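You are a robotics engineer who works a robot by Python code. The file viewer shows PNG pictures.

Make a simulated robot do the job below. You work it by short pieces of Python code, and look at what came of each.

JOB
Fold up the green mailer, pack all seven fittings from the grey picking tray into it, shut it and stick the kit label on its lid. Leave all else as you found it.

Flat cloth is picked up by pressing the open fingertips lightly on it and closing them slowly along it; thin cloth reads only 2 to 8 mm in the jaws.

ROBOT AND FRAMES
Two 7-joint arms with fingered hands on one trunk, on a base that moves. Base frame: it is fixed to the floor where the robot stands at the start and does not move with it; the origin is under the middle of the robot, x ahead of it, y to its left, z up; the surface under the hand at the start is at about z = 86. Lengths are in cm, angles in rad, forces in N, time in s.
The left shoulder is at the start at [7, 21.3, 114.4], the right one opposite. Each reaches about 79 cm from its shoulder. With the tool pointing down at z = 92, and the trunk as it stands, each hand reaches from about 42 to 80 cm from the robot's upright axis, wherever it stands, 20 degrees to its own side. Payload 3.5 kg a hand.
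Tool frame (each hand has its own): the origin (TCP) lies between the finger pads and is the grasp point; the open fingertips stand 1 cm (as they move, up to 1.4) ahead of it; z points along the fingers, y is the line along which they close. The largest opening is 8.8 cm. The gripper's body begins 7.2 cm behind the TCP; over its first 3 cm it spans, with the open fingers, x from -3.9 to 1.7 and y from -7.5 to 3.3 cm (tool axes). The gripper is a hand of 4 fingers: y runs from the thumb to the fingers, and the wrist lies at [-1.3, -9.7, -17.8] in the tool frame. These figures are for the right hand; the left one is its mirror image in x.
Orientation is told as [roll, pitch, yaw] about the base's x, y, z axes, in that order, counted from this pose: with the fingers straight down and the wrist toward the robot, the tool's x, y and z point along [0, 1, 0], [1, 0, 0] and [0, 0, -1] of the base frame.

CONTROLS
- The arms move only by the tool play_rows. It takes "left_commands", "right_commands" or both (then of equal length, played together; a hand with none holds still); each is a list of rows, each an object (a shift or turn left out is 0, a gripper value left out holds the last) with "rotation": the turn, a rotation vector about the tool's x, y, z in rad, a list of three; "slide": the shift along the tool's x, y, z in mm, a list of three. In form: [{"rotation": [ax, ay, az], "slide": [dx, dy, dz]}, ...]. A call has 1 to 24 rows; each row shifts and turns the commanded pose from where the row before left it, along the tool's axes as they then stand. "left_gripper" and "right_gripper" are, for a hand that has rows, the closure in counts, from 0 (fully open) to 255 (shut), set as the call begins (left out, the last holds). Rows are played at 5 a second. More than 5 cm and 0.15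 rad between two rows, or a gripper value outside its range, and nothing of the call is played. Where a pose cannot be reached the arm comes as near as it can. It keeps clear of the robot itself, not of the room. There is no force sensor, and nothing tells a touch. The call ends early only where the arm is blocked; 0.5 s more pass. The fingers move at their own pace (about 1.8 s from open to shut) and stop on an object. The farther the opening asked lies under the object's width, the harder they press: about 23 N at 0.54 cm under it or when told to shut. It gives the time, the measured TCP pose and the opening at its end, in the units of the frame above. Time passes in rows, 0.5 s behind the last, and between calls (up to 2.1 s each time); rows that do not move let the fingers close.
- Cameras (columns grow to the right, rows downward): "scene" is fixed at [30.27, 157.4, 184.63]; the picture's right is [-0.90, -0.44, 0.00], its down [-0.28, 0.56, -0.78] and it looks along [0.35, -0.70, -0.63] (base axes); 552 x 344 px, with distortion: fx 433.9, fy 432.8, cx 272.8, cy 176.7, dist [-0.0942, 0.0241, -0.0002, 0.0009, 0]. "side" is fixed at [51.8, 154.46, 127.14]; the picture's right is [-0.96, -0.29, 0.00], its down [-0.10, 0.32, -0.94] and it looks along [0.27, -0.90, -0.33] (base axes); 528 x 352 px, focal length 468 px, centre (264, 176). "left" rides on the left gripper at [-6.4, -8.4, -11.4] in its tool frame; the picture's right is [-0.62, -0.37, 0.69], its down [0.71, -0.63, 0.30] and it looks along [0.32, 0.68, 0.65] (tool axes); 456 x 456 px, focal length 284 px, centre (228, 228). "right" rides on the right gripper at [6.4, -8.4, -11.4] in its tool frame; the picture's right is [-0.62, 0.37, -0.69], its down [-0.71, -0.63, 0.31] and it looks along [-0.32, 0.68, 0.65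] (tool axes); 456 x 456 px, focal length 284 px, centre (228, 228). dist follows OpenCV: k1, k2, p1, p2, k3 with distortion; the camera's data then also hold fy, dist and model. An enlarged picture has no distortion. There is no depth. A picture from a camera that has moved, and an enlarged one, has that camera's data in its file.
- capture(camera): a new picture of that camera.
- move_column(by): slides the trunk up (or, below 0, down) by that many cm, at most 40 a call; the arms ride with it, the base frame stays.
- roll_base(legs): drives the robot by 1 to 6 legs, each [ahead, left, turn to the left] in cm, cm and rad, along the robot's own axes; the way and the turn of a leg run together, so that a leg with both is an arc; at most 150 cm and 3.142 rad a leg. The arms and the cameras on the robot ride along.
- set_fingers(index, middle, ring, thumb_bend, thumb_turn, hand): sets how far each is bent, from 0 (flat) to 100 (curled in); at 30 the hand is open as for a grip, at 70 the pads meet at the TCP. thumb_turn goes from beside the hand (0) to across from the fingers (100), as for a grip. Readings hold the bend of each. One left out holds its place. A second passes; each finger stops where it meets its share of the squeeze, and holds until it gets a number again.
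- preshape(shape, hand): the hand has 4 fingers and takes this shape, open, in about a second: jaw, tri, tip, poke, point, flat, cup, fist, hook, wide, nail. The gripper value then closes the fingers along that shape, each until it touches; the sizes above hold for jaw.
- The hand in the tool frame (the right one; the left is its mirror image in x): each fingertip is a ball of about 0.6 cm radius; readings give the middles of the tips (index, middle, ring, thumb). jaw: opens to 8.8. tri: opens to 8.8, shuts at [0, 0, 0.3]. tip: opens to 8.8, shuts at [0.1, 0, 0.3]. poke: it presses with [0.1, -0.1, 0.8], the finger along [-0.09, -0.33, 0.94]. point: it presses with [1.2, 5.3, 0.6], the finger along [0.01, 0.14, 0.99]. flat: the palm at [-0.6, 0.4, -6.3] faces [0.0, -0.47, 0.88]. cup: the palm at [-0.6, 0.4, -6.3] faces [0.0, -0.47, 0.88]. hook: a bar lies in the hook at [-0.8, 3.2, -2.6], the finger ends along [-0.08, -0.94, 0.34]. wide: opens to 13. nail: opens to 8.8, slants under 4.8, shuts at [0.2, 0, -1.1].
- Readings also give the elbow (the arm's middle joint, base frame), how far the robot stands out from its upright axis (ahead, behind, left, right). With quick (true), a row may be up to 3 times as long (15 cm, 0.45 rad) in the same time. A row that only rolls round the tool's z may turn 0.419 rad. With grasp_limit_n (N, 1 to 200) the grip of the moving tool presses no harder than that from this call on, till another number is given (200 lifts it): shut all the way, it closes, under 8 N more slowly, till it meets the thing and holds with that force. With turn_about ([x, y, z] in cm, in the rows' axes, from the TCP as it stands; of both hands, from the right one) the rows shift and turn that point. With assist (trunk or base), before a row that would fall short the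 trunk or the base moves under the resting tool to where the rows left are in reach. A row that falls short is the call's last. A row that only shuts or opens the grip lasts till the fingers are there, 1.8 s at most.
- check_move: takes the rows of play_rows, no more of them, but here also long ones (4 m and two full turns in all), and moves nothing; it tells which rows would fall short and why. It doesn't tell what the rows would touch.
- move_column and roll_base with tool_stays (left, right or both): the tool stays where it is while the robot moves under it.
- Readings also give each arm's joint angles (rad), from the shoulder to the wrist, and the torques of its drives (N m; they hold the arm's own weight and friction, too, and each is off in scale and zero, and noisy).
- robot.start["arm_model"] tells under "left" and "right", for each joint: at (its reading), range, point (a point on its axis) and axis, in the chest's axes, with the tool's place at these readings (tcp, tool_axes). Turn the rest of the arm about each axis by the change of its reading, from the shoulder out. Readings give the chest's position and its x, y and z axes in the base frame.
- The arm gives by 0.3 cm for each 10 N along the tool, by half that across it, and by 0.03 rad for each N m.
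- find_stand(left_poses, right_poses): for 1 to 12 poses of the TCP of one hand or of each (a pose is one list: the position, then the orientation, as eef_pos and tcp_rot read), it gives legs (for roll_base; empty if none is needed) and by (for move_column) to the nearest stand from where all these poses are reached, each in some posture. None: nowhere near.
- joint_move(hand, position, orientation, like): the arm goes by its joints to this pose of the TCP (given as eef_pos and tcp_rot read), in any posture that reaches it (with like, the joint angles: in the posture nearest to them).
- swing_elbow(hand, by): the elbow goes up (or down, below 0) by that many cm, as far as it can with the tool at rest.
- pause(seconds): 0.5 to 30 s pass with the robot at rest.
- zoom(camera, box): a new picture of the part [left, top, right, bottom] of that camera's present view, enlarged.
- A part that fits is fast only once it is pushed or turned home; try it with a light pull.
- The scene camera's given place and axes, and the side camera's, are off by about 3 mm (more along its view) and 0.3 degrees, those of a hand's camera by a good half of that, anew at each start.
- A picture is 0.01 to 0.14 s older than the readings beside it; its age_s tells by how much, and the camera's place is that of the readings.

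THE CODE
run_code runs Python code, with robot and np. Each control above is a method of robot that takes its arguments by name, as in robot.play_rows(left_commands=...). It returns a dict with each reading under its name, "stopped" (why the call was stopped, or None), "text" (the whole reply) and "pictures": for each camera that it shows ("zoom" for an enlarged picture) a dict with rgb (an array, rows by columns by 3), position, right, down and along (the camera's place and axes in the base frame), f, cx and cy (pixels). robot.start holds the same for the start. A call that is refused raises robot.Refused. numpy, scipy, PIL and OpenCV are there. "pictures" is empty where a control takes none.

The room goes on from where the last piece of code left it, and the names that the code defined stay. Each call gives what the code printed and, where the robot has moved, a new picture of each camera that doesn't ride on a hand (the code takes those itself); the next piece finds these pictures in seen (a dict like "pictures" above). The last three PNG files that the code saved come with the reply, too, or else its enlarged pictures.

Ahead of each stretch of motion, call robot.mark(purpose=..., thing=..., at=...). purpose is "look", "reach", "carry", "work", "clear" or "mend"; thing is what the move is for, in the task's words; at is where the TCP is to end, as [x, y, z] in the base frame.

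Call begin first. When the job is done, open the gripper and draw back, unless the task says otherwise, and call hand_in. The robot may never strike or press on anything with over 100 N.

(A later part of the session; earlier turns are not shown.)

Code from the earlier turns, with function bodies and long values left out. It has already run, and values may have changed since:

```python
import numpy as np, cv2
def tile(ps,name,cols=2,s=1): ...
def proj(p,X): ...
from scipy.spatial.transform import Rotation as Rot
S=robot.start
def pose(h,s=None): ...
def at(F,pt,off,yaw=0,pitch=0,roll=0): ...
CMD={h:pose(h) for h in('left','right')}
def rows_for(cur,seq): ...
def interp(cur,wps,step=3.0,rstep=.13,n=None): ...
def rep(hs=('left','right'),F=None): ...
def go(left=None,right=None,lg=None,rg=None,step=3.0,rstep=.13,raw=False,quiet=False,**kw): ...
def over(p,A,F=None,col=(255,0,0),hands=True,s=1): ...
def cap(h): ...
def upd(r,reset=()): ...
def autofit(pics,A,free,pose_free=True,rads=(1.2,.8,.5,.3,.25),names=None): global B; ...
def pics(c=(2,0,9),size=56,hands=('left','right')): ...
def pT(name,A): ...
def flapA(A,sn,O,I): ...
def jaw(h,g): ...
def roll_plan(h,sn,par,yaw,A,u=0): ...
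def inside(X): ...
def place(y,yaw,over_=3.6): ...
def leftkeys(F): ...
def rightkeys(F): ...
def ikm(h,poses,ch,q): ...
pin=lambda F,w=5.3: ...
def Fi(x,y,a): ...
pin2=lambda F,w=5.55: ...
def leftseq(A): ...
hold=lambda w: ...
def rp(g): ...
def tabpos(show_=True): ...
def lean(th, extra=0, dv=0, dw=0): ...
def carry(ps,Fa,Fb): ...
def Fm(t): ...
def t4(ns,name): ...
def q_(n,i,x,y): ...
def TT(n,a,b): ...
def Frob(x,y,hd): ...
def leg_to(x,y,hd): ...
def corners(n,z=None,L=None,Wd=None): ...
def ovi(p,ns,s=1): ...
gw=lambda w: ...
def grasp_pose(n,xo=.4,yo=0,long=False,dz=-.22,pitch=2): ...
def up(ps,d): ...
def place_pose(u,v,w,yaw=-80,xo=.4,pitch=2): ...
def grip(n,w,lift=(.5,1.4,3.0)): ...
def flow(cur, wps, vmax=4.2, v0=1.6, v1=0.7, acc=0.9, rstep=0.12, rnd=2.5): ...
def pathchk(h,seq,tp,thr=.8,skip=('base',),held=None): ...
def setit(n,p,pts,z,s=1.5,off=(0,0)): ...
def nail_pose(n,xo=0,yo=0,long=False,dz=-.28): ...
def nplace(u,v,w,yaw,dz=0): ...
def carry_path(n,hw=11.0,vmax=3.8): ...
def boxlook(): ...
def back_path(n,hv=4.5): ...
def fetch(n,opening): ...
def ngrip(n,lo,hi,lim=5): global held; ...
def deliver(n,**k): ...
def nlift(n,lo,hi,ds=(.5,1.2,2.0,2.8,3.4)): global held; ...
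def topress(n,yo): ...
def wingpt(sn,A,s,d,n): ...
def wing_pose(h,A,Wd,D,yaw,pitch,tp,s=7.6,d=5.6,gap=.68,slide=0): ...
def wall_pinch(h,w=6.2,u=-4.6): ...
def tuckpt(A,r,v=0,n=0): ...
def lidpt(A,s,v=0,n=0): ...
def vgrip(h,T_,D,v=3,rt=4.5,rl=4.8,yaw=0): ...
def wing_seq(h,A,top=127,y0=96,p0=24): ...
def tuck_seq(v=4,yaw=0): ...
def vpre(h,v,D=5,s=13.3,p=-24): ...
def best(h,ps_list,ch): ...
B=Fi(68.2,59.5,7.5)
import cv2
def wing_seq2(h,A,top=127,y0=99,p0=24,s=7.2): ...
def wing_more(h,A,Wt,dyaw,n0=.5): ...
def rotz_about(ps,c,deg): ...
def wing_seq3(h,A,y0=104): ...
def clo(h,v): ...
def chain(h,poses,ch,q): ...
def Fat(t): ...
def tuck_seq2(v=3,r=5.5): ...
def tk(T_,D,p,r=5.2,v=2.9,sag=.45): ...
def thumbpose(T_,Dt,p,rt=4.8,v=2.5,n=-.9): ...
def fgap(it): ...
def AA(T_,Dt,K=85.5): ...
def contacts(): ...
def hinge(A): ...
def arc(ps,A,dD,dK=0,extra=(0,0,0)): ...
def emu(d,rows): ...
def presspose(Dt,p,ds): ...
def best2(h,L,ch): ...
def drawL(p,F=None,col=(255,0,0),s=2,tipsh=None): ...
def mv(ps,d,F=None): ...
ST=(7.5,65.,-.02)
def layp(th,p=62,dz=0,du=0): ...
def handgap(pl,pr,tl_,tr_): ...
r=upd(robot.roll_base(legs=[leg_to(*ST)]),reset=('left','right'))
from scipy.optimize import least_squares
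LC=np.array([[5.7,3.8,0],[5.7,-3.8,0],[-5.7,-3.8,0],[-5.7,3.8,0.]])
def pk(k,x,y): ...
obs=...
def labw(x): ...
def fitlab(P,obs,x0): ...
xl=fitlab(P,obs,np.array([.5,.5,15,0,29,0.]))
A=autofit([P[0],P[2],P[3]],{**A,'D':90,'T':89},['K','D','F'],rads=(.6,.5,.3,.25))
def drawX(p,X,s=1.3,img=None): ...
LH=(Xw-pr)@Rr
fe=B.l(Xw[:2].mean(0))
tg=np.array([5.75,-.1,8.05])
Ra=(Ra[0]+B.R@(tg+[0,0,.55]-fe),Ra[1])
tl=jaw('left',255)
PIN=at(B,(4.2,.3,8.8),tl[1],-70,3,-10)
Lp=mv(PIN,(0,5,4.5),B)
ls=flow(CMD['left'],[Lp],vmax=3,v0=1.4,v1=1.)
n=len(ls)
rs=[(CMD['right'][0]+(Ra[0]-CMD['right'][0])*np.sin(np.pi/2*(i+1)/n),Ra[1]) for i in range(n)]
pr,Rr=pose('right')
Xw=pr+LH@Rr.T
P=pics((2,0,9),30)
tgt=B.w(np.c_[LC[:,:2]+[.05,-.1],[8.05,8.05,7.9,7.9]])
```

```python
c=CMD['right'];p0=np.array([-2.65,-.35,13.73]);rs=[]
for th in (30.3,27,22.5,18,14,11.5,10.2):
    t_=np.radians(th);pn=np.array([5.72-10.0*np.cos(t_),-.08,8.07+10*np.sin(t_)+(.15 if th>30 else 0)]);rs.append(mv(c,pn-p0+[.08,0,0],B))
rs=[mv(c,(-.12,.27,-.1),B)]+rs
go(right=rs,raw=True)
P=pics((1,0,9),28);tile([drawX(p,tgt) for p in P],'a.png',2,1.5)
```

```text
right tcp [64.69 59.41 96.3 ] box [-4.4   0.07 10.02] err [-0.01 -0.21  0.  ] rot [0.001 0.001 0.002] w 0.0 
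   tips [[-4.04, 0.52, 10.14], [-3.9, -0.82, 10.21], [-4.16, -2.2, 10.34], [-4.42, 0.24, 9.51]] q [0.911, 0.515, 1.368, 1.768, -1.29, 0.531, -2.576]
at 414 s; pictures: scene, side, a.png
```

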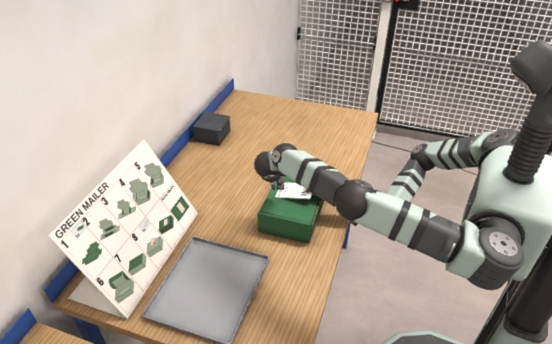

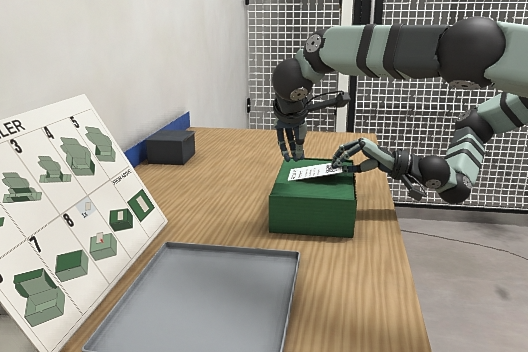

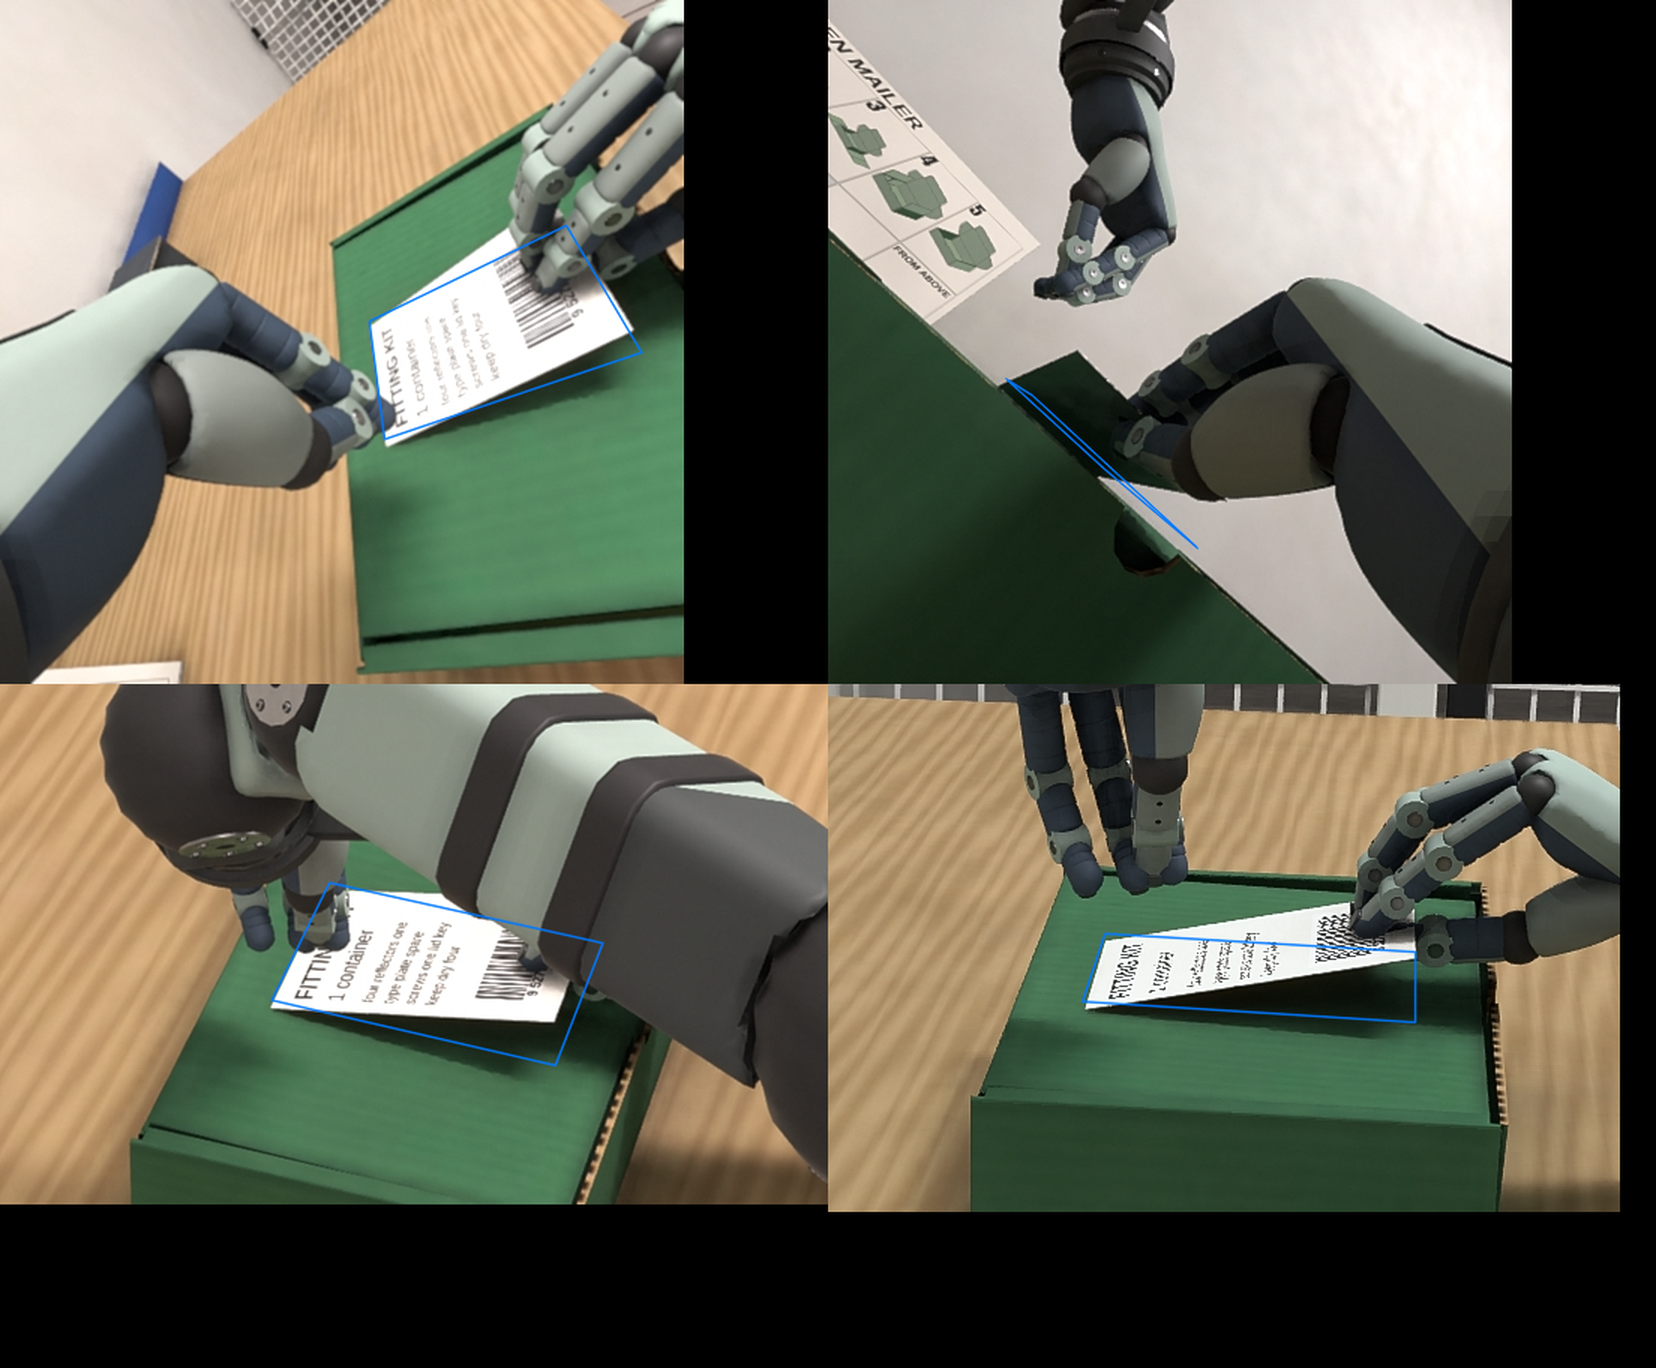

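```python
tln=np.array(S['left_fingertips']);PIN=at(B,(4.1,.3,8.55),tln[1],-70,3,-10)
robot.mark(purpose='work',thing='kit label',at=PIN[0].round(1).tolist())
go(left=flow(CMD['left'],[up(PIN,2.2),PIN],vmax=2.4,v0=1.4,v1=.3,acc=.5,rnd=1.5),raw=True);rep(['right'])
P=pics((1,0,9),28);tile([drawX(p,tgt) for p in P],'a.png',2,1.5)
```

```text
left tcp [72.63 60.13 95.4 ] box [ 3.56 -0.29  9.12] err [ 0.05 -0.36  0.25] rot [-0.002 -0.001  0.002] w 0.0 
   tips [[2.96, -0.24, 9.03], [4.15, -0.06, 8.8], [5.76, 0.22, 8.73], [3.59, -0.41, 9.14]] q [1.616, -0.141, 0.881, 0.339, 0.36, -0.948, -1.288]
right tcp [64.67 59.37 96.29] box [-4.43  0.03 10.01] err [-0.03 -0.25 -0.01] rot [-0.     0.002  0.   ] w 0.0 
   tips [[-4.07, 0.49, 10.13], [-3.92, -0.86, 10.2], [-4.18, -2.24, 10.33], [-4.4, 0.12, 9.37]] q [0.906, 0.513, 1.365, 1.758, -1.288, 0.525, -2.569]
at 416 s; pictures: scene, side, a.png
```

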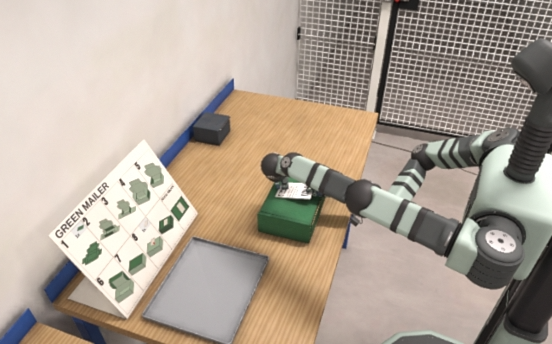

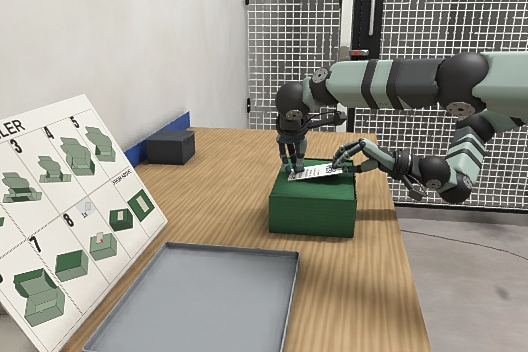

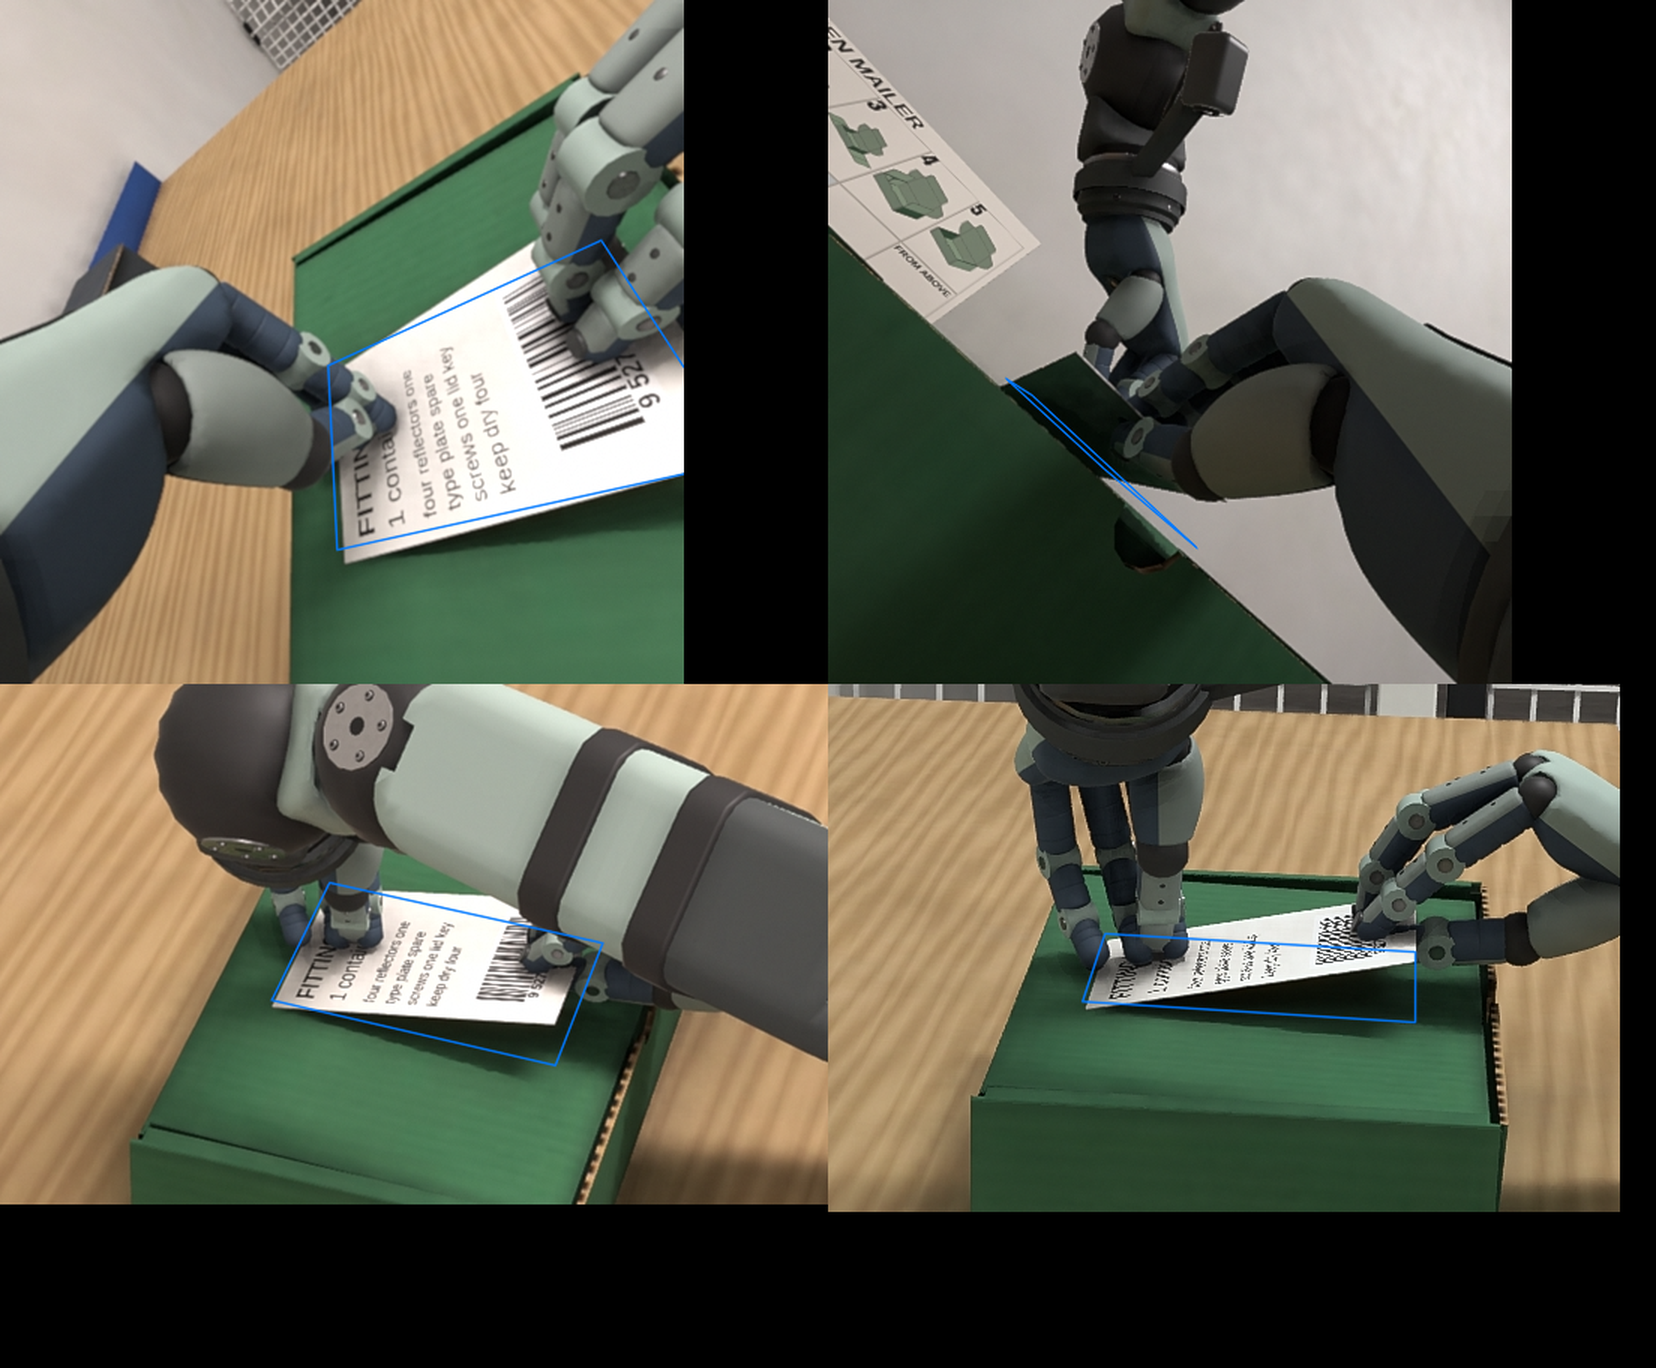

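```python
cl=CMD['left'];c=CMD['right']
go(left=[up(cl,-.3),up(cl,-.35)],right=[c,c],raw=True,quiet=True)
robot.mark(purpose='clear',thing='kit label',at=mv(c,(-4,0,0),B)[0].round(1).tolist())
go(left=[up(cl,-.35),up(cl,-.4),up(cl,-.45),up(cl,-.5),up(cl,-.55),up(cl,-.55),up(cl,-.55)],right=[c,c,mv(c,(-.6,0,0),B),mv(c,(-1.3,0,0),B),mv(c,(-2.1,0,.05),B),mv(c,(-3.1,0,.2),B),mv(c,(-4,0,.5),B)],rg=222,raw=True)
P=pics((1,0,9),28);tile([drawX(p,tgt) for p in P],'a.png',2,1.5)
```

```text
left tcp [72.65 60.1  95.1 ] box [ 3.58 -0.33  8.82] err [ 0.07 -0.39  0.5 ] rot [-0.003 -0.008 -0.001] w 0.0 
   tips [[2.98, -0.27, 8.72], [4.26, -0.13, 8.53], [5.78, 0.18, 8.44], [3.6, -0.44, 8.84]] q [1.621, -0.131, 0.897, 0.361, 0.374, -0.925, -1.306]
right tcp [60.81 58.73 96.57] box [-8.34 -0.08 10.29] err [ 0.06 -0.36 -0.23] rot [0.001 0.002 0.   ] w 0.99 
   tips [[-7.68, 0.35, 11.21], [-7.41, -0.91, 11.2], [-7.68, -2.33, 11.35], [-8.6, -0.1, 9.03]] q [0.754, 0.562, 1.485, 1.93, -1.302, 0.449, -2.761]
at 420 s; pictures: scene, side, a.png
```

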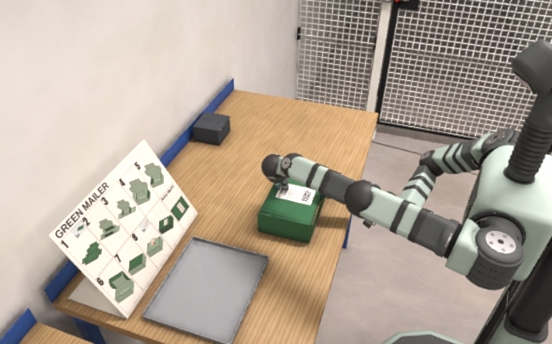

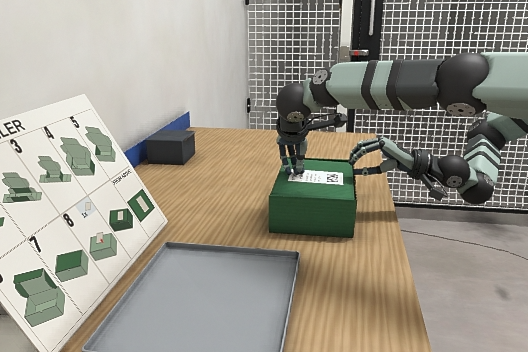

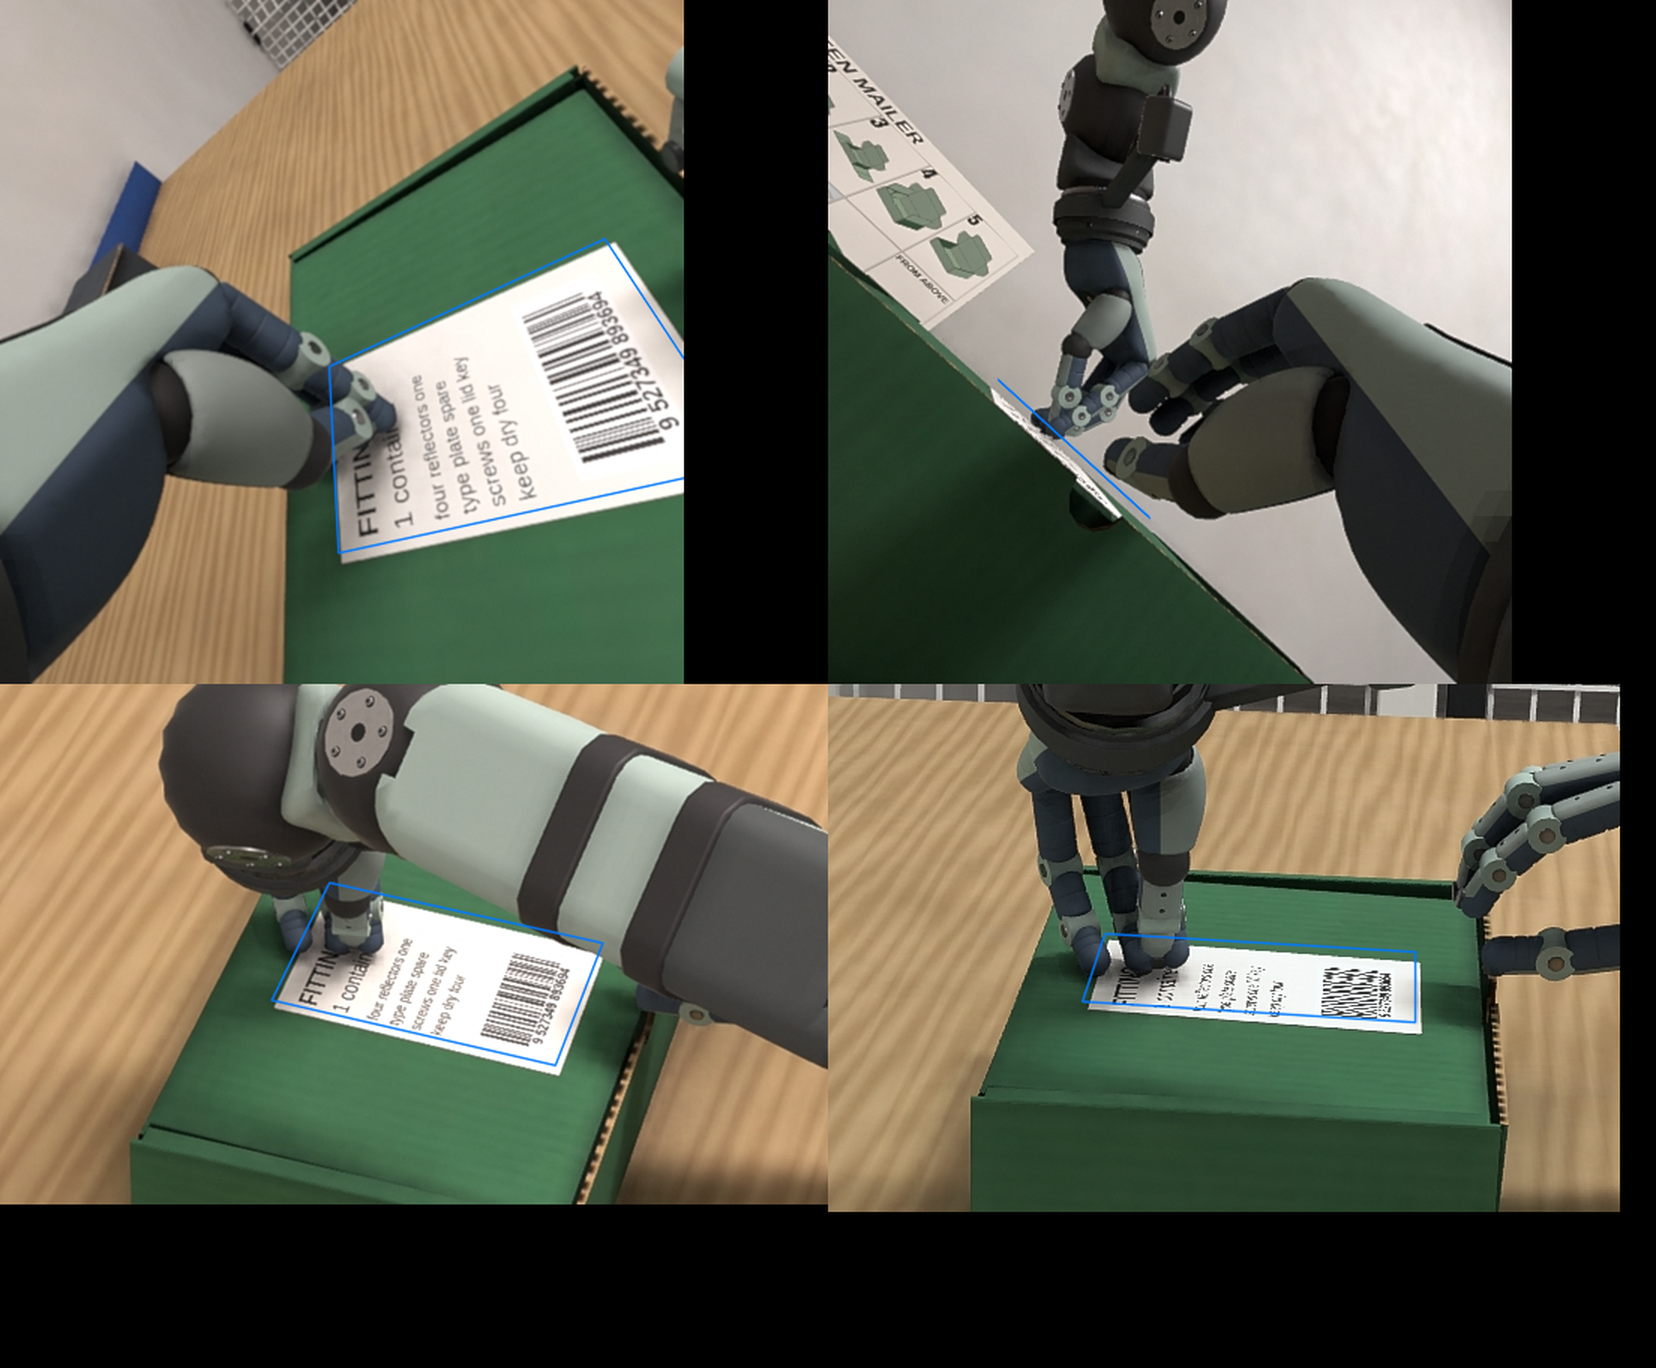

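```python
tln=np.array(S['left_fingertips'])
def dab(u,v,dz,yaw=-58): return at(B,(u,v,8.53+.021*u+dz),tln[1],yaw,3,-7)
pts=[(3.4,-2.1),(3.4,2.1),(0,0),(-3.5,2.1),(-3.5,-2.1)]
ls=[up(CMD['left'],-.3),up(CMD['left'],-.3),up(CMD['left'],.9)];ends=[]
for u,v in pts:
    prev=ls[-1];nx=dab(u,v,1.0)
    if len(ends)==0: ls+=interp(prev,[nx],n=2)
    else: ls+=[nx]
    ls+=[dab(u,v,.3),dab(u,v,-.45),dab(u,v,-.85),dab(u,v,-.85),dab(u,v,.7)];ends.append(len(ls))
print(len(ls),ends)
RB=at(B,(-11,-17,17),(0,0,0),15,38)
rs=flow(CMD['right'],[mv(CMD['right'],(-1.2,-2,3),B),RB],vmax=3,v0=1.2,v1=1.);print(len(rs))
rs+=[rs[-1]]*(len(ls)-len(rs))
print(min(handgap(a,b,tln,jaw('right',0))[0] for a,b in zip(ls,rs)))
print(robot.check_move(left_commands=rows_for(CMD['left'],ls[:23]),right_commands=rows_for(CMD['right'],rs[:23]))['text'][:160])
A={**A,'T':89};pathchk('right',rs[:12],jaw('right',222),thr=1.2);pathchk('right',rs[3:12],jaw('right',0),thr=1.2)
print(B.l(dab(3.4,2.1,0)[0]+tln@dab(3.4,2.1,0)[1].T).round(1).tolist(),B.l(dab(-3.5,-2.1,0)[0]+tln@dab(-3.5,-2.1,0)[1].T).round(1).tolist())
```

```text
34 [10, 16, 22, 28, 34]
9
6.8
every row is in reach
left fingertips at the last pose, as now bent (base frame): [[64.2, 60.8, 95.8], [65.3, 61.4, 95.7], [66.6, 62.3, 95.7], [64.8, 60.9, 95.9
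12 rows, ik 0.18 {}
9 rows, ik 0.25 {}
[[2.2, 1.7, 8.7], [3.4, 2.1, 8.6], [4.8, 2.7, 8.6], [2.8, 1.6, 8.9]] [[-4.7, -2.5, 8.6], [-3.5, -2.1, 8.5], [-2.1, -1.5, 8.4], [-4.1, -2.6, 8.7]]
at 420 s; pictures: scene, side
```

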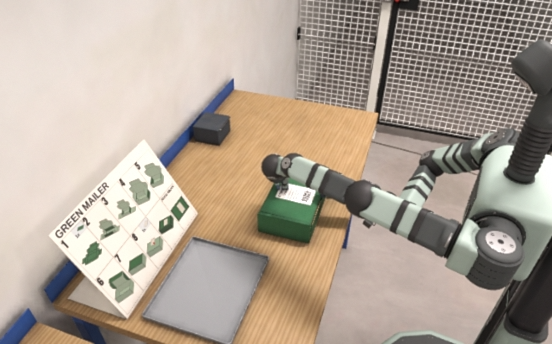

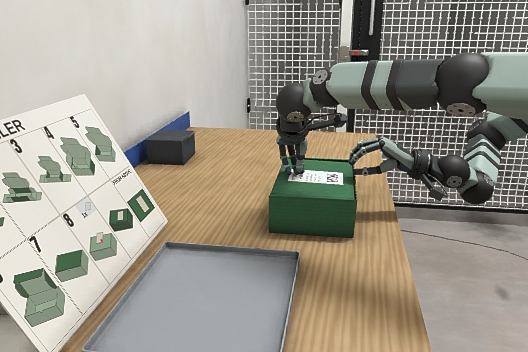

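```python
def dabrows(u,v,prev): return [up(prev,1.9),dab(u,v,1.2),dab(u,v,.3),dab(u,v,-.45),dab(u,v,-.85),dab(u,v,-.85)]
cl=up(CMD['left'],-.3);ls=[cl,cl,up(cl,1.7),interp(up(cl,1.9),[dab(*pts[0],1.2)],n=2)[0]]+dabrows(*pts[0],cl)[1:]
rs=flow(CMD['right'],[mv(CMD['right'],(-1.2,-2,3),B),RB],vmax=3,v0=1.2,v1=1.);print(len(ls),len(rs))
robot.mark(purpose='work',thing='kit label',at=ls[-1][0].round(1).tolist())
go(left=ls,right=rs,raw=True)
```

```text
9 9
left tcp [72.09 57.69 95.01] box [ 2.69 -2.64  8.73] err [-0.07 -0.2   0.72] rot [-0.002 -0.005 -0.004] w 0.0 
   tips [[2.1, -2.7, 8.61], [3.34, -2.3, 8.47], [4.76, -1.68, 8.46], [2.75, -2.66, 8.77]] q [1.691, -0.042, 1.103, 0.703, 0.55, -0.478, -1.26]
right tcp [ 60.43  41.27 103.11] box [-11.08 -17.33  16.83] err [-0.08 -0.33 -0.17] rot [ 0.004 -0.004 -0.001] w 0.99 
   tips [[-10.19, -16.69, 17.36], [-9.71, -17.88, 17.26], [-9.6, -19.3, 17.55], [-11.84, -17.53, 15.8]] q [1.351, 1.419, 1.606, 2.189, 0.094, 0.37, -1.614]
at 422 s; pictures: scene, side
```

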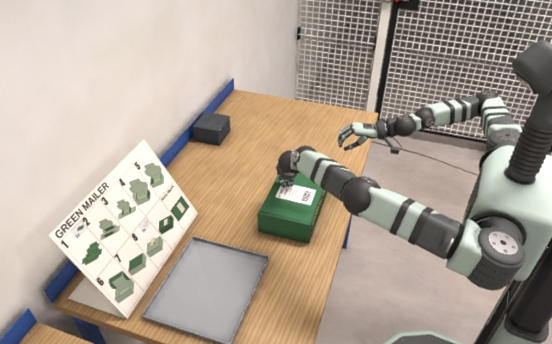

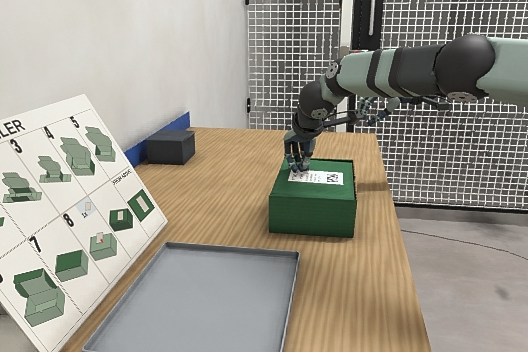

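```python
robot.mark(purpose='work',thing='kit label',at=dab(*pts[-1],0)[0].round(1).tolist())
for grp in (pts[1:3],pts[3:5]):
    ls=[];prev=CMD['left']
    for u,v in grp:
        ls+=dabrows(u,v,prev);prev=ls[-1]
    go(left=ls,raw=True)
P=pics((0,0,8),28);tile([drawX(p,tgt) for p in P],'a.png',2,1.3)
```

```text
left tcp [68.45 59.18 94.81] box [-0.71 -0.67  8.53] err [-0.07 -0.33  0.59] rot [-0.001 -0.007 -0.004] w 0.0 
   tips [[-1.3, -0.73, 8.41], [-0.07, -0.33, 8.28], [1.36, 0.29, 8.27], [-0.66, -0.69, 8.57]] q [1.71, 0.164, 1.239, 1.094, 0.62, -0.241, -1.267]
left tcp [65.2  56.66 94.78] box [-4.27 -2.73  8.5 ] err [-0.13 -0.28  0.64] rot [-0.005 -0.007 -0.003] w 0.0 
   tips [[-4.87, -2.79, 8.38], [-3.63, -2.39, 8.25], [-2.2, -1.76, 8.24], [-4.22, -2.75, 8.54]] q [1.728, 0.168, 1.257, 1.248, 0.627, -0.127, -1.176]
at 427 s; pictures: scene, side, a.png
```

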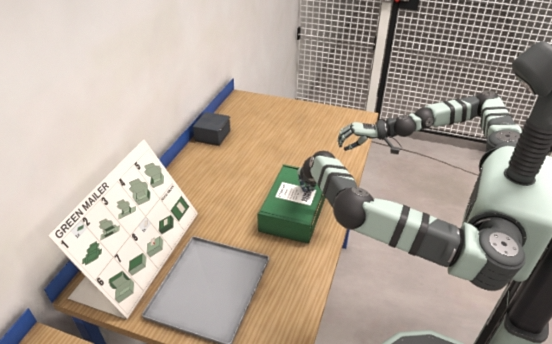

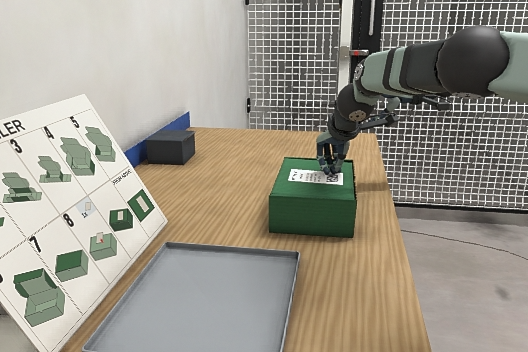

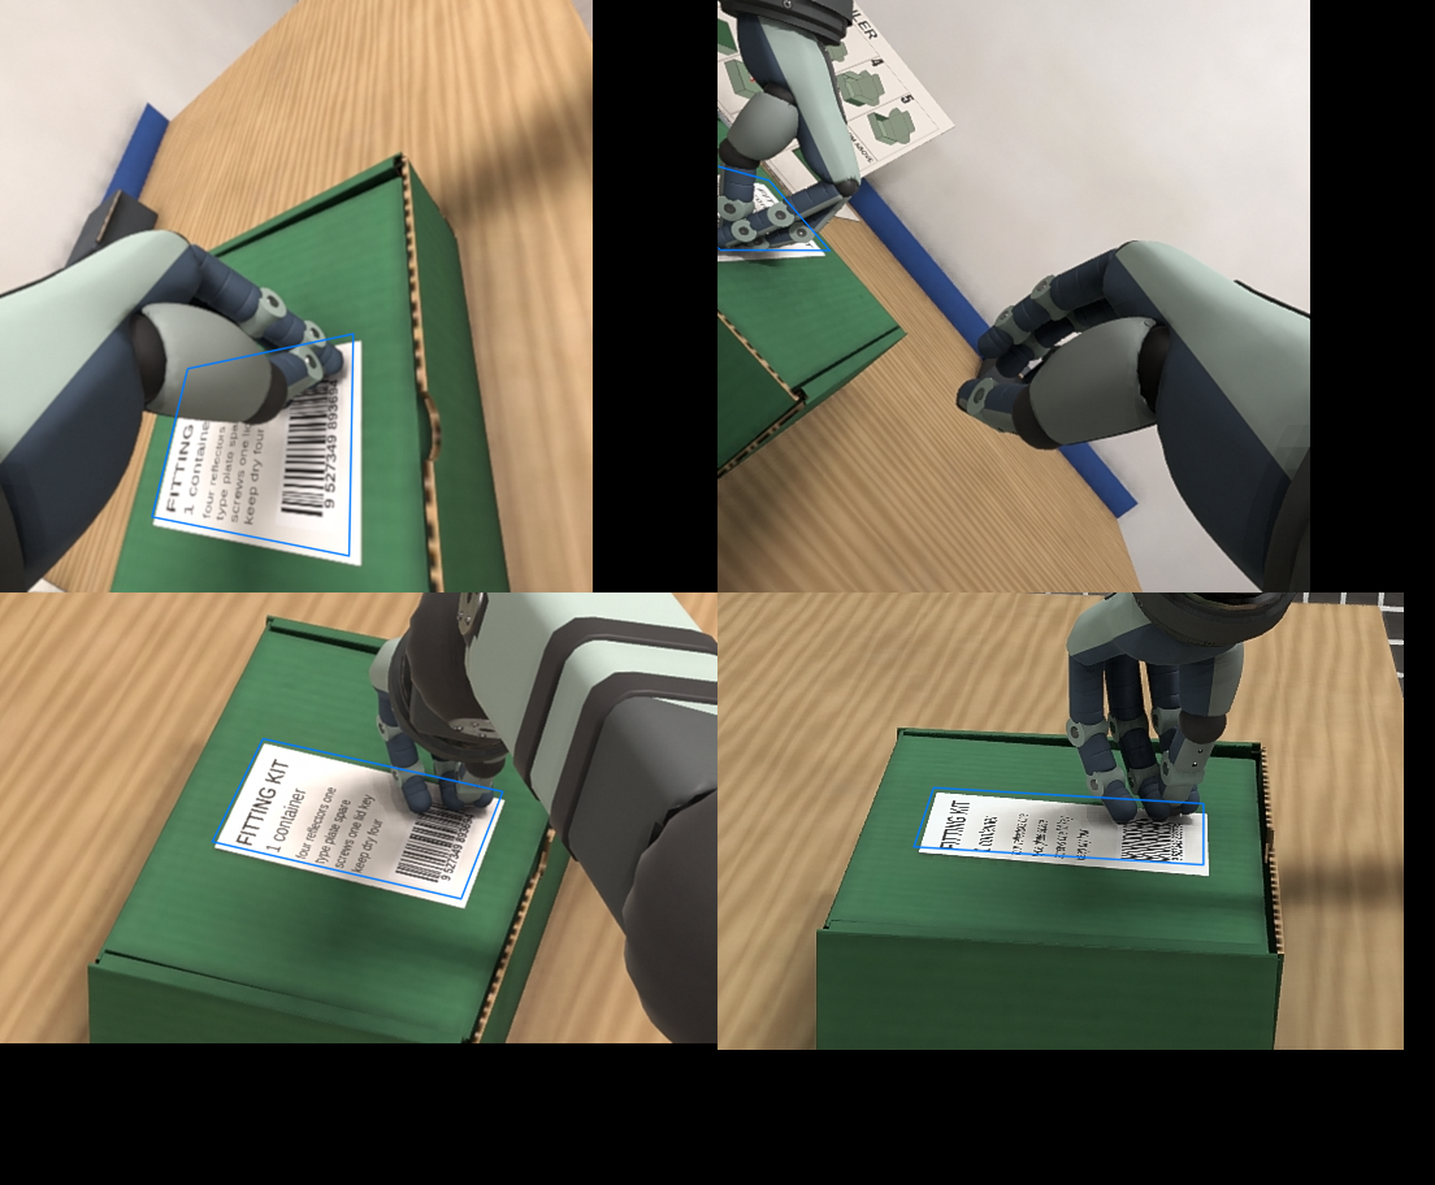

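```python
LE=at(B,(-13,19,24),(0,0,0),-30,15);RE=at(B,(-13,-21,24),(0,0,0),15,30)
robot.mark(purpose='clear',thing='green mailer with kit label',at=LE[0].round(1).tolist())
c=CMD['left'];ls=[up(c,.6),up(c,1.3),up(c,2.6),up(c,4.6)]+flow(up(c,4.6),[up(c,9),LE],vmax=4,v0=2.6,v1=1.2)
rs=[CMD['right']]*4+interp(CMD['right'],[RE],n=len(ls)-4)
print(robot.check_move(left_commands=rows_for(CMD['left'],ls),right_commands=rows_for(CMD['right'],rs))['text'][:60])
go(left=ls[:4],right=rs[:4],rg=0,raw=True,quiet=True,grasp_limit_n=200)
go(left=ls[4:],right=rs[4:],lg=0,raw=True)
P=pics((0,0,6),36);A=autofit([P[0],P[2],P[3]],A,['K','D','F'],rads=(.8,.5,.3,.25));tile(P,'a.png',2,1.3)
```

```text
every row is in reach
left fingertips at the last pose, as n
left tcp [ 53.58  76.7  110.39] box [-13.07  18.7   24.11] err [-0.07 -0.3   0.11] rot [ 0.002  0.001 -0.001] w 8.75 
   tips [[-9.22, 15.8, 25.22], [-8.38, 17.07, 25.16], [-7.68, 18.29, 25.26], [-17.18, 21.1, 22.74]] q [2.213, 0.897, 1.426, 2.356, 1.138, 0.281, -0.454]
right tcp [ 59.17  37.05 110.05] box [-12.9  -21.34  23.77] err [ 0.1  -0.34 -0.23] rot [ 0.005 -0.001 -0.001] w 8.31 
   tips [[-8.88, -19.7, 26.07], [-8.34, -21.01, 25.91], [-8.19, -22.43, 26.31], [-17.03, -22.47, 21.16]] q [1.628, 1.48, 1.77, 2.143, 0.648, 0.161, -1.342]
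pose [ 0.04 -0.18  0.08] [69.13 59.77 86.28] 7.87 {'K': np.float64(91.5), 'D': np.float64(89.9), 'F': np.float64(89.6)} n 1241 med 0.51
at 431 s; pictures: scene, side, a.png
```

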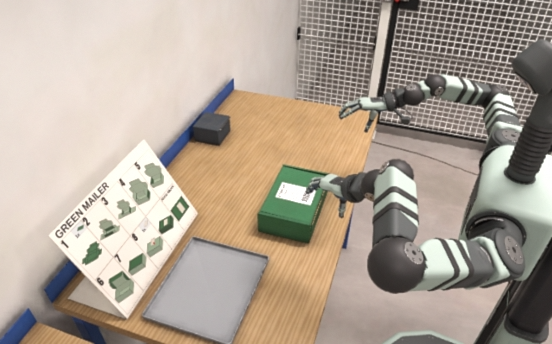

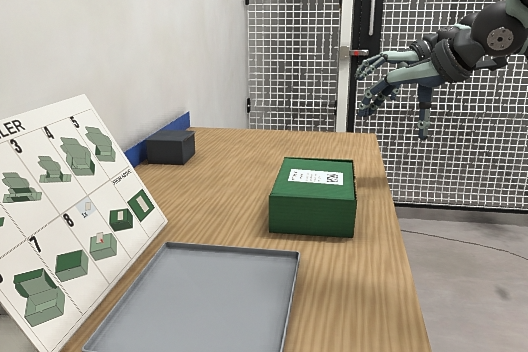

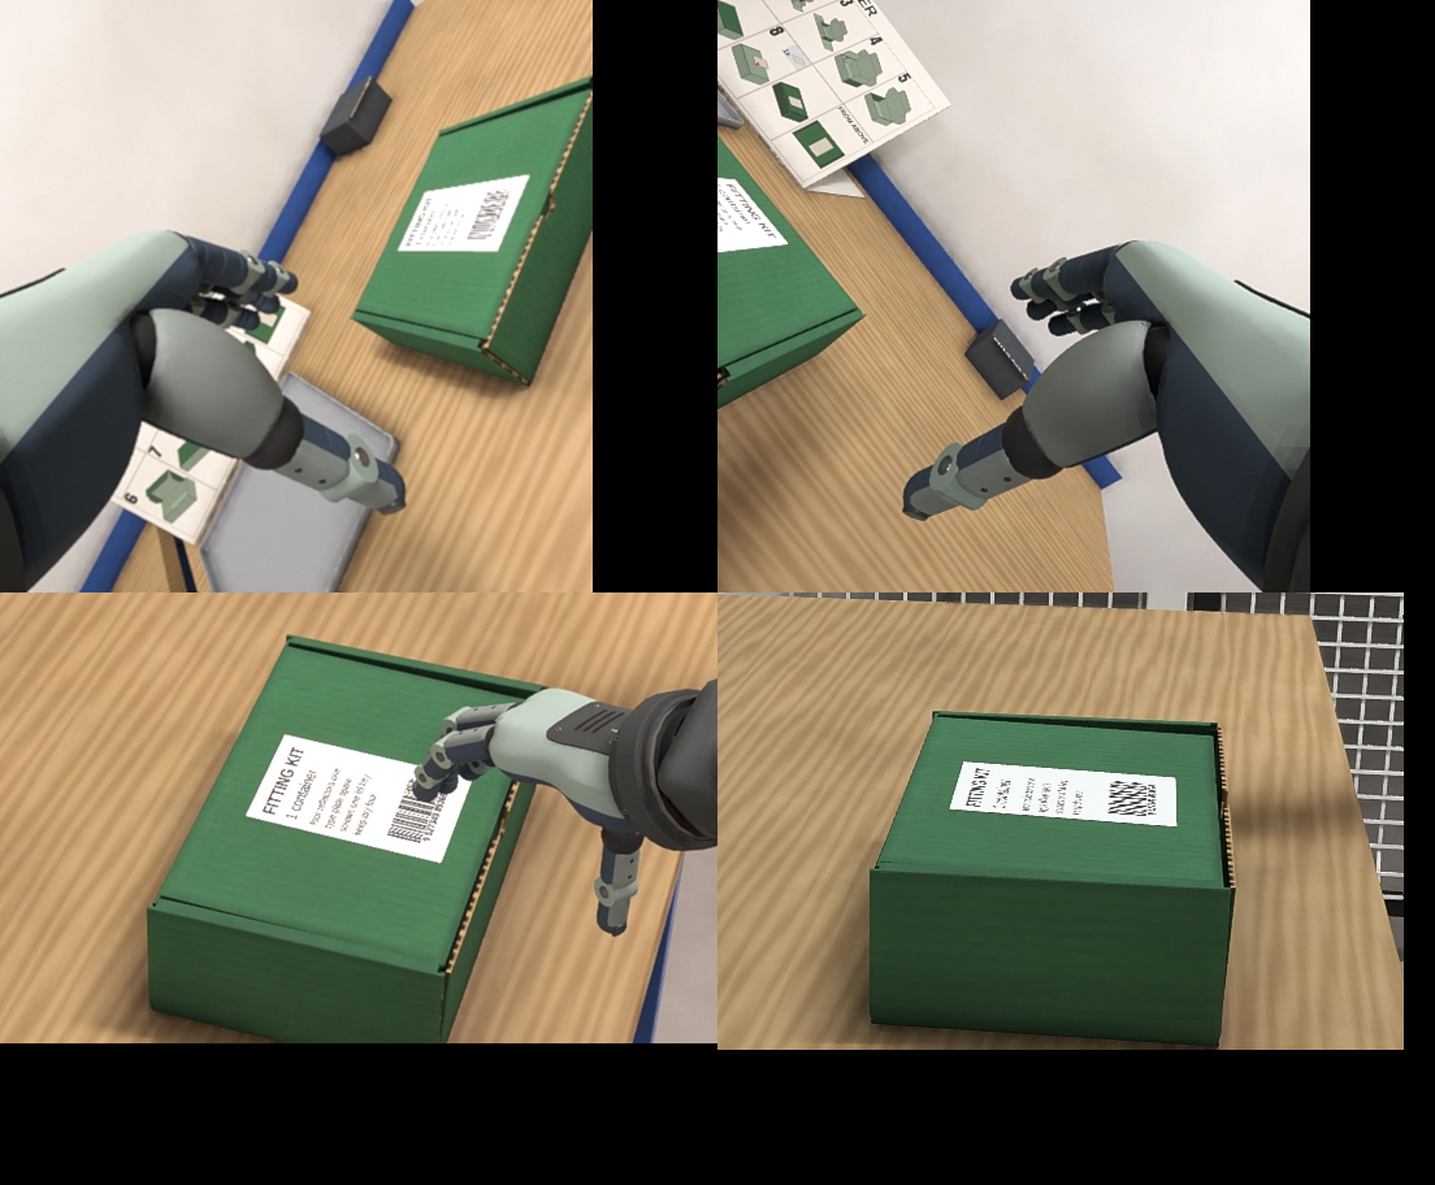

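```python
obs=[(0,0,pk(0,399,251)),(0,1,pk(0,425,186)),(0,2,pk(0,530,175)),(0,3,pk(0,500,251)),(2,0,pk(2,246,816)),(2,1,pk(2,285,735)),(2,3,pk(2,441,863)),(3,0,pk(3,950,809)),(3,1,pk(3,963,762)),(3,2,pk(3,1176,777)),(3,3,pk(3,1177,826))]
xl=fitlab(P,obs,np.array([0,0,8,0,0,0.]));print('lid centre',lidpt(A,8,0,-.3).round(2))
s0=robot.start['pictures']
tile([s0['scene']['rgb'],cap('scene')['rgb'],s0['side']['rgb'],cap('side')['rgb']],'a.png',2,1.4)
```

```text
label [-0.14 -0.24  7.55 -1.68 -2.36  0.21] res [ 0.1  -0.14  0.07  0.61 -0.09 -0.05 -0.13 -0.04  0.14 -0.11  0.15 -0.26
  0.08 -0.04 -0.01  0.04  0.07 -0.14 -0.06  0.01 -0.08  0.18]
lid centre [-0.01  0.    7.91]
at 431 s; pictures: a.png
```

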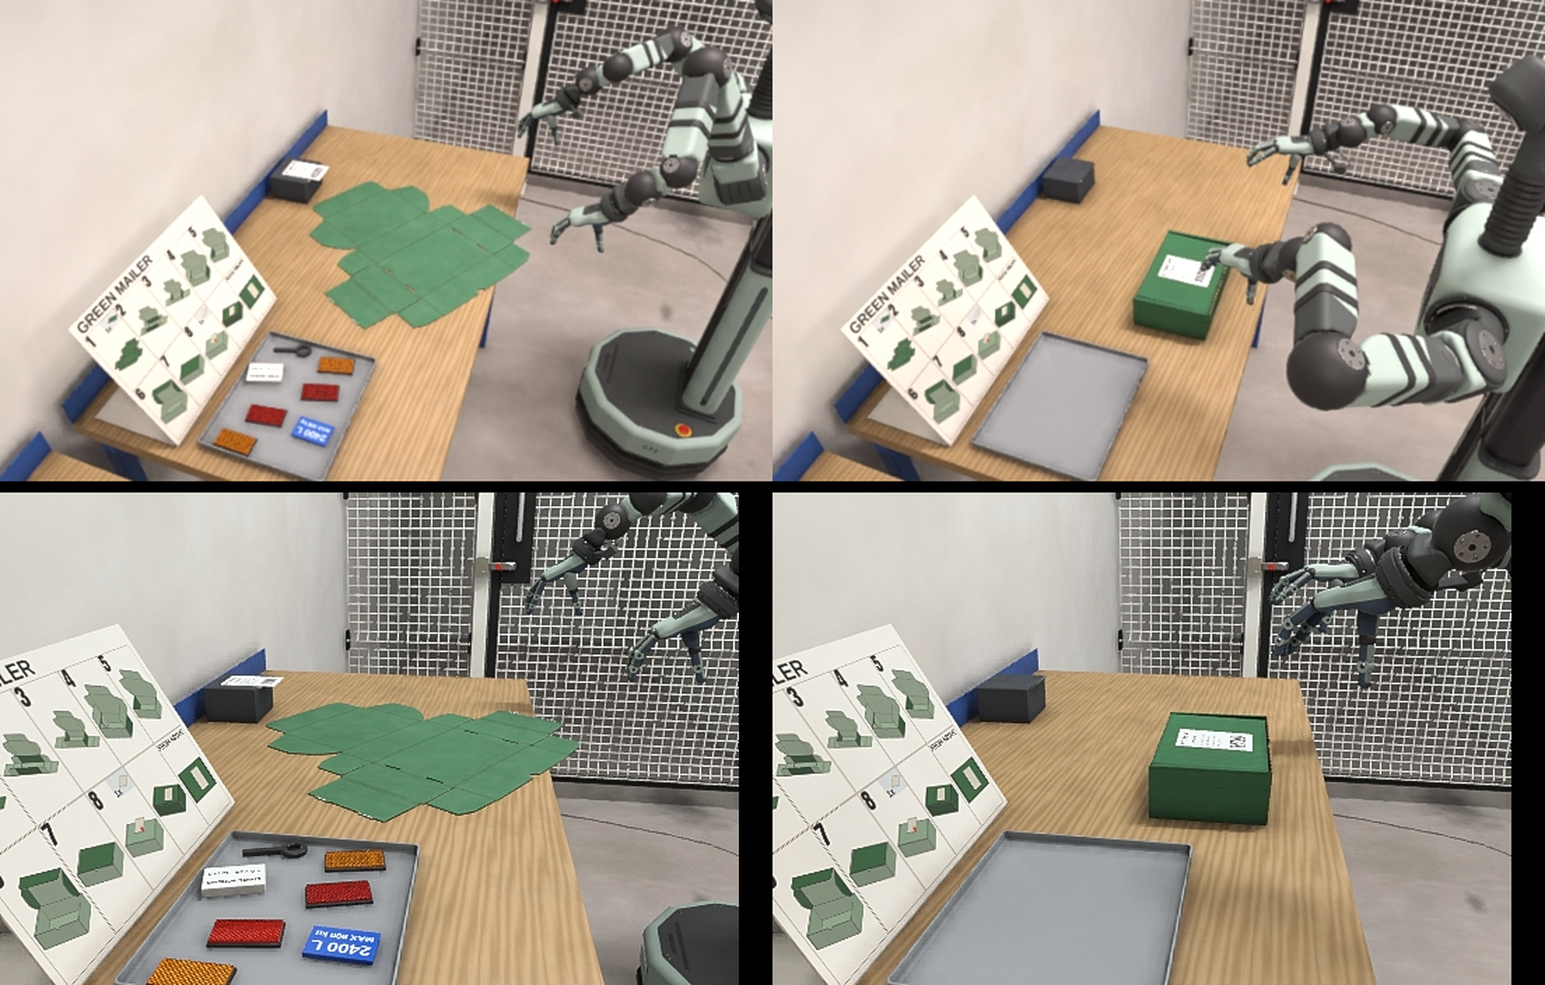

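Request:
hand_in()

```text
Handed in.
```

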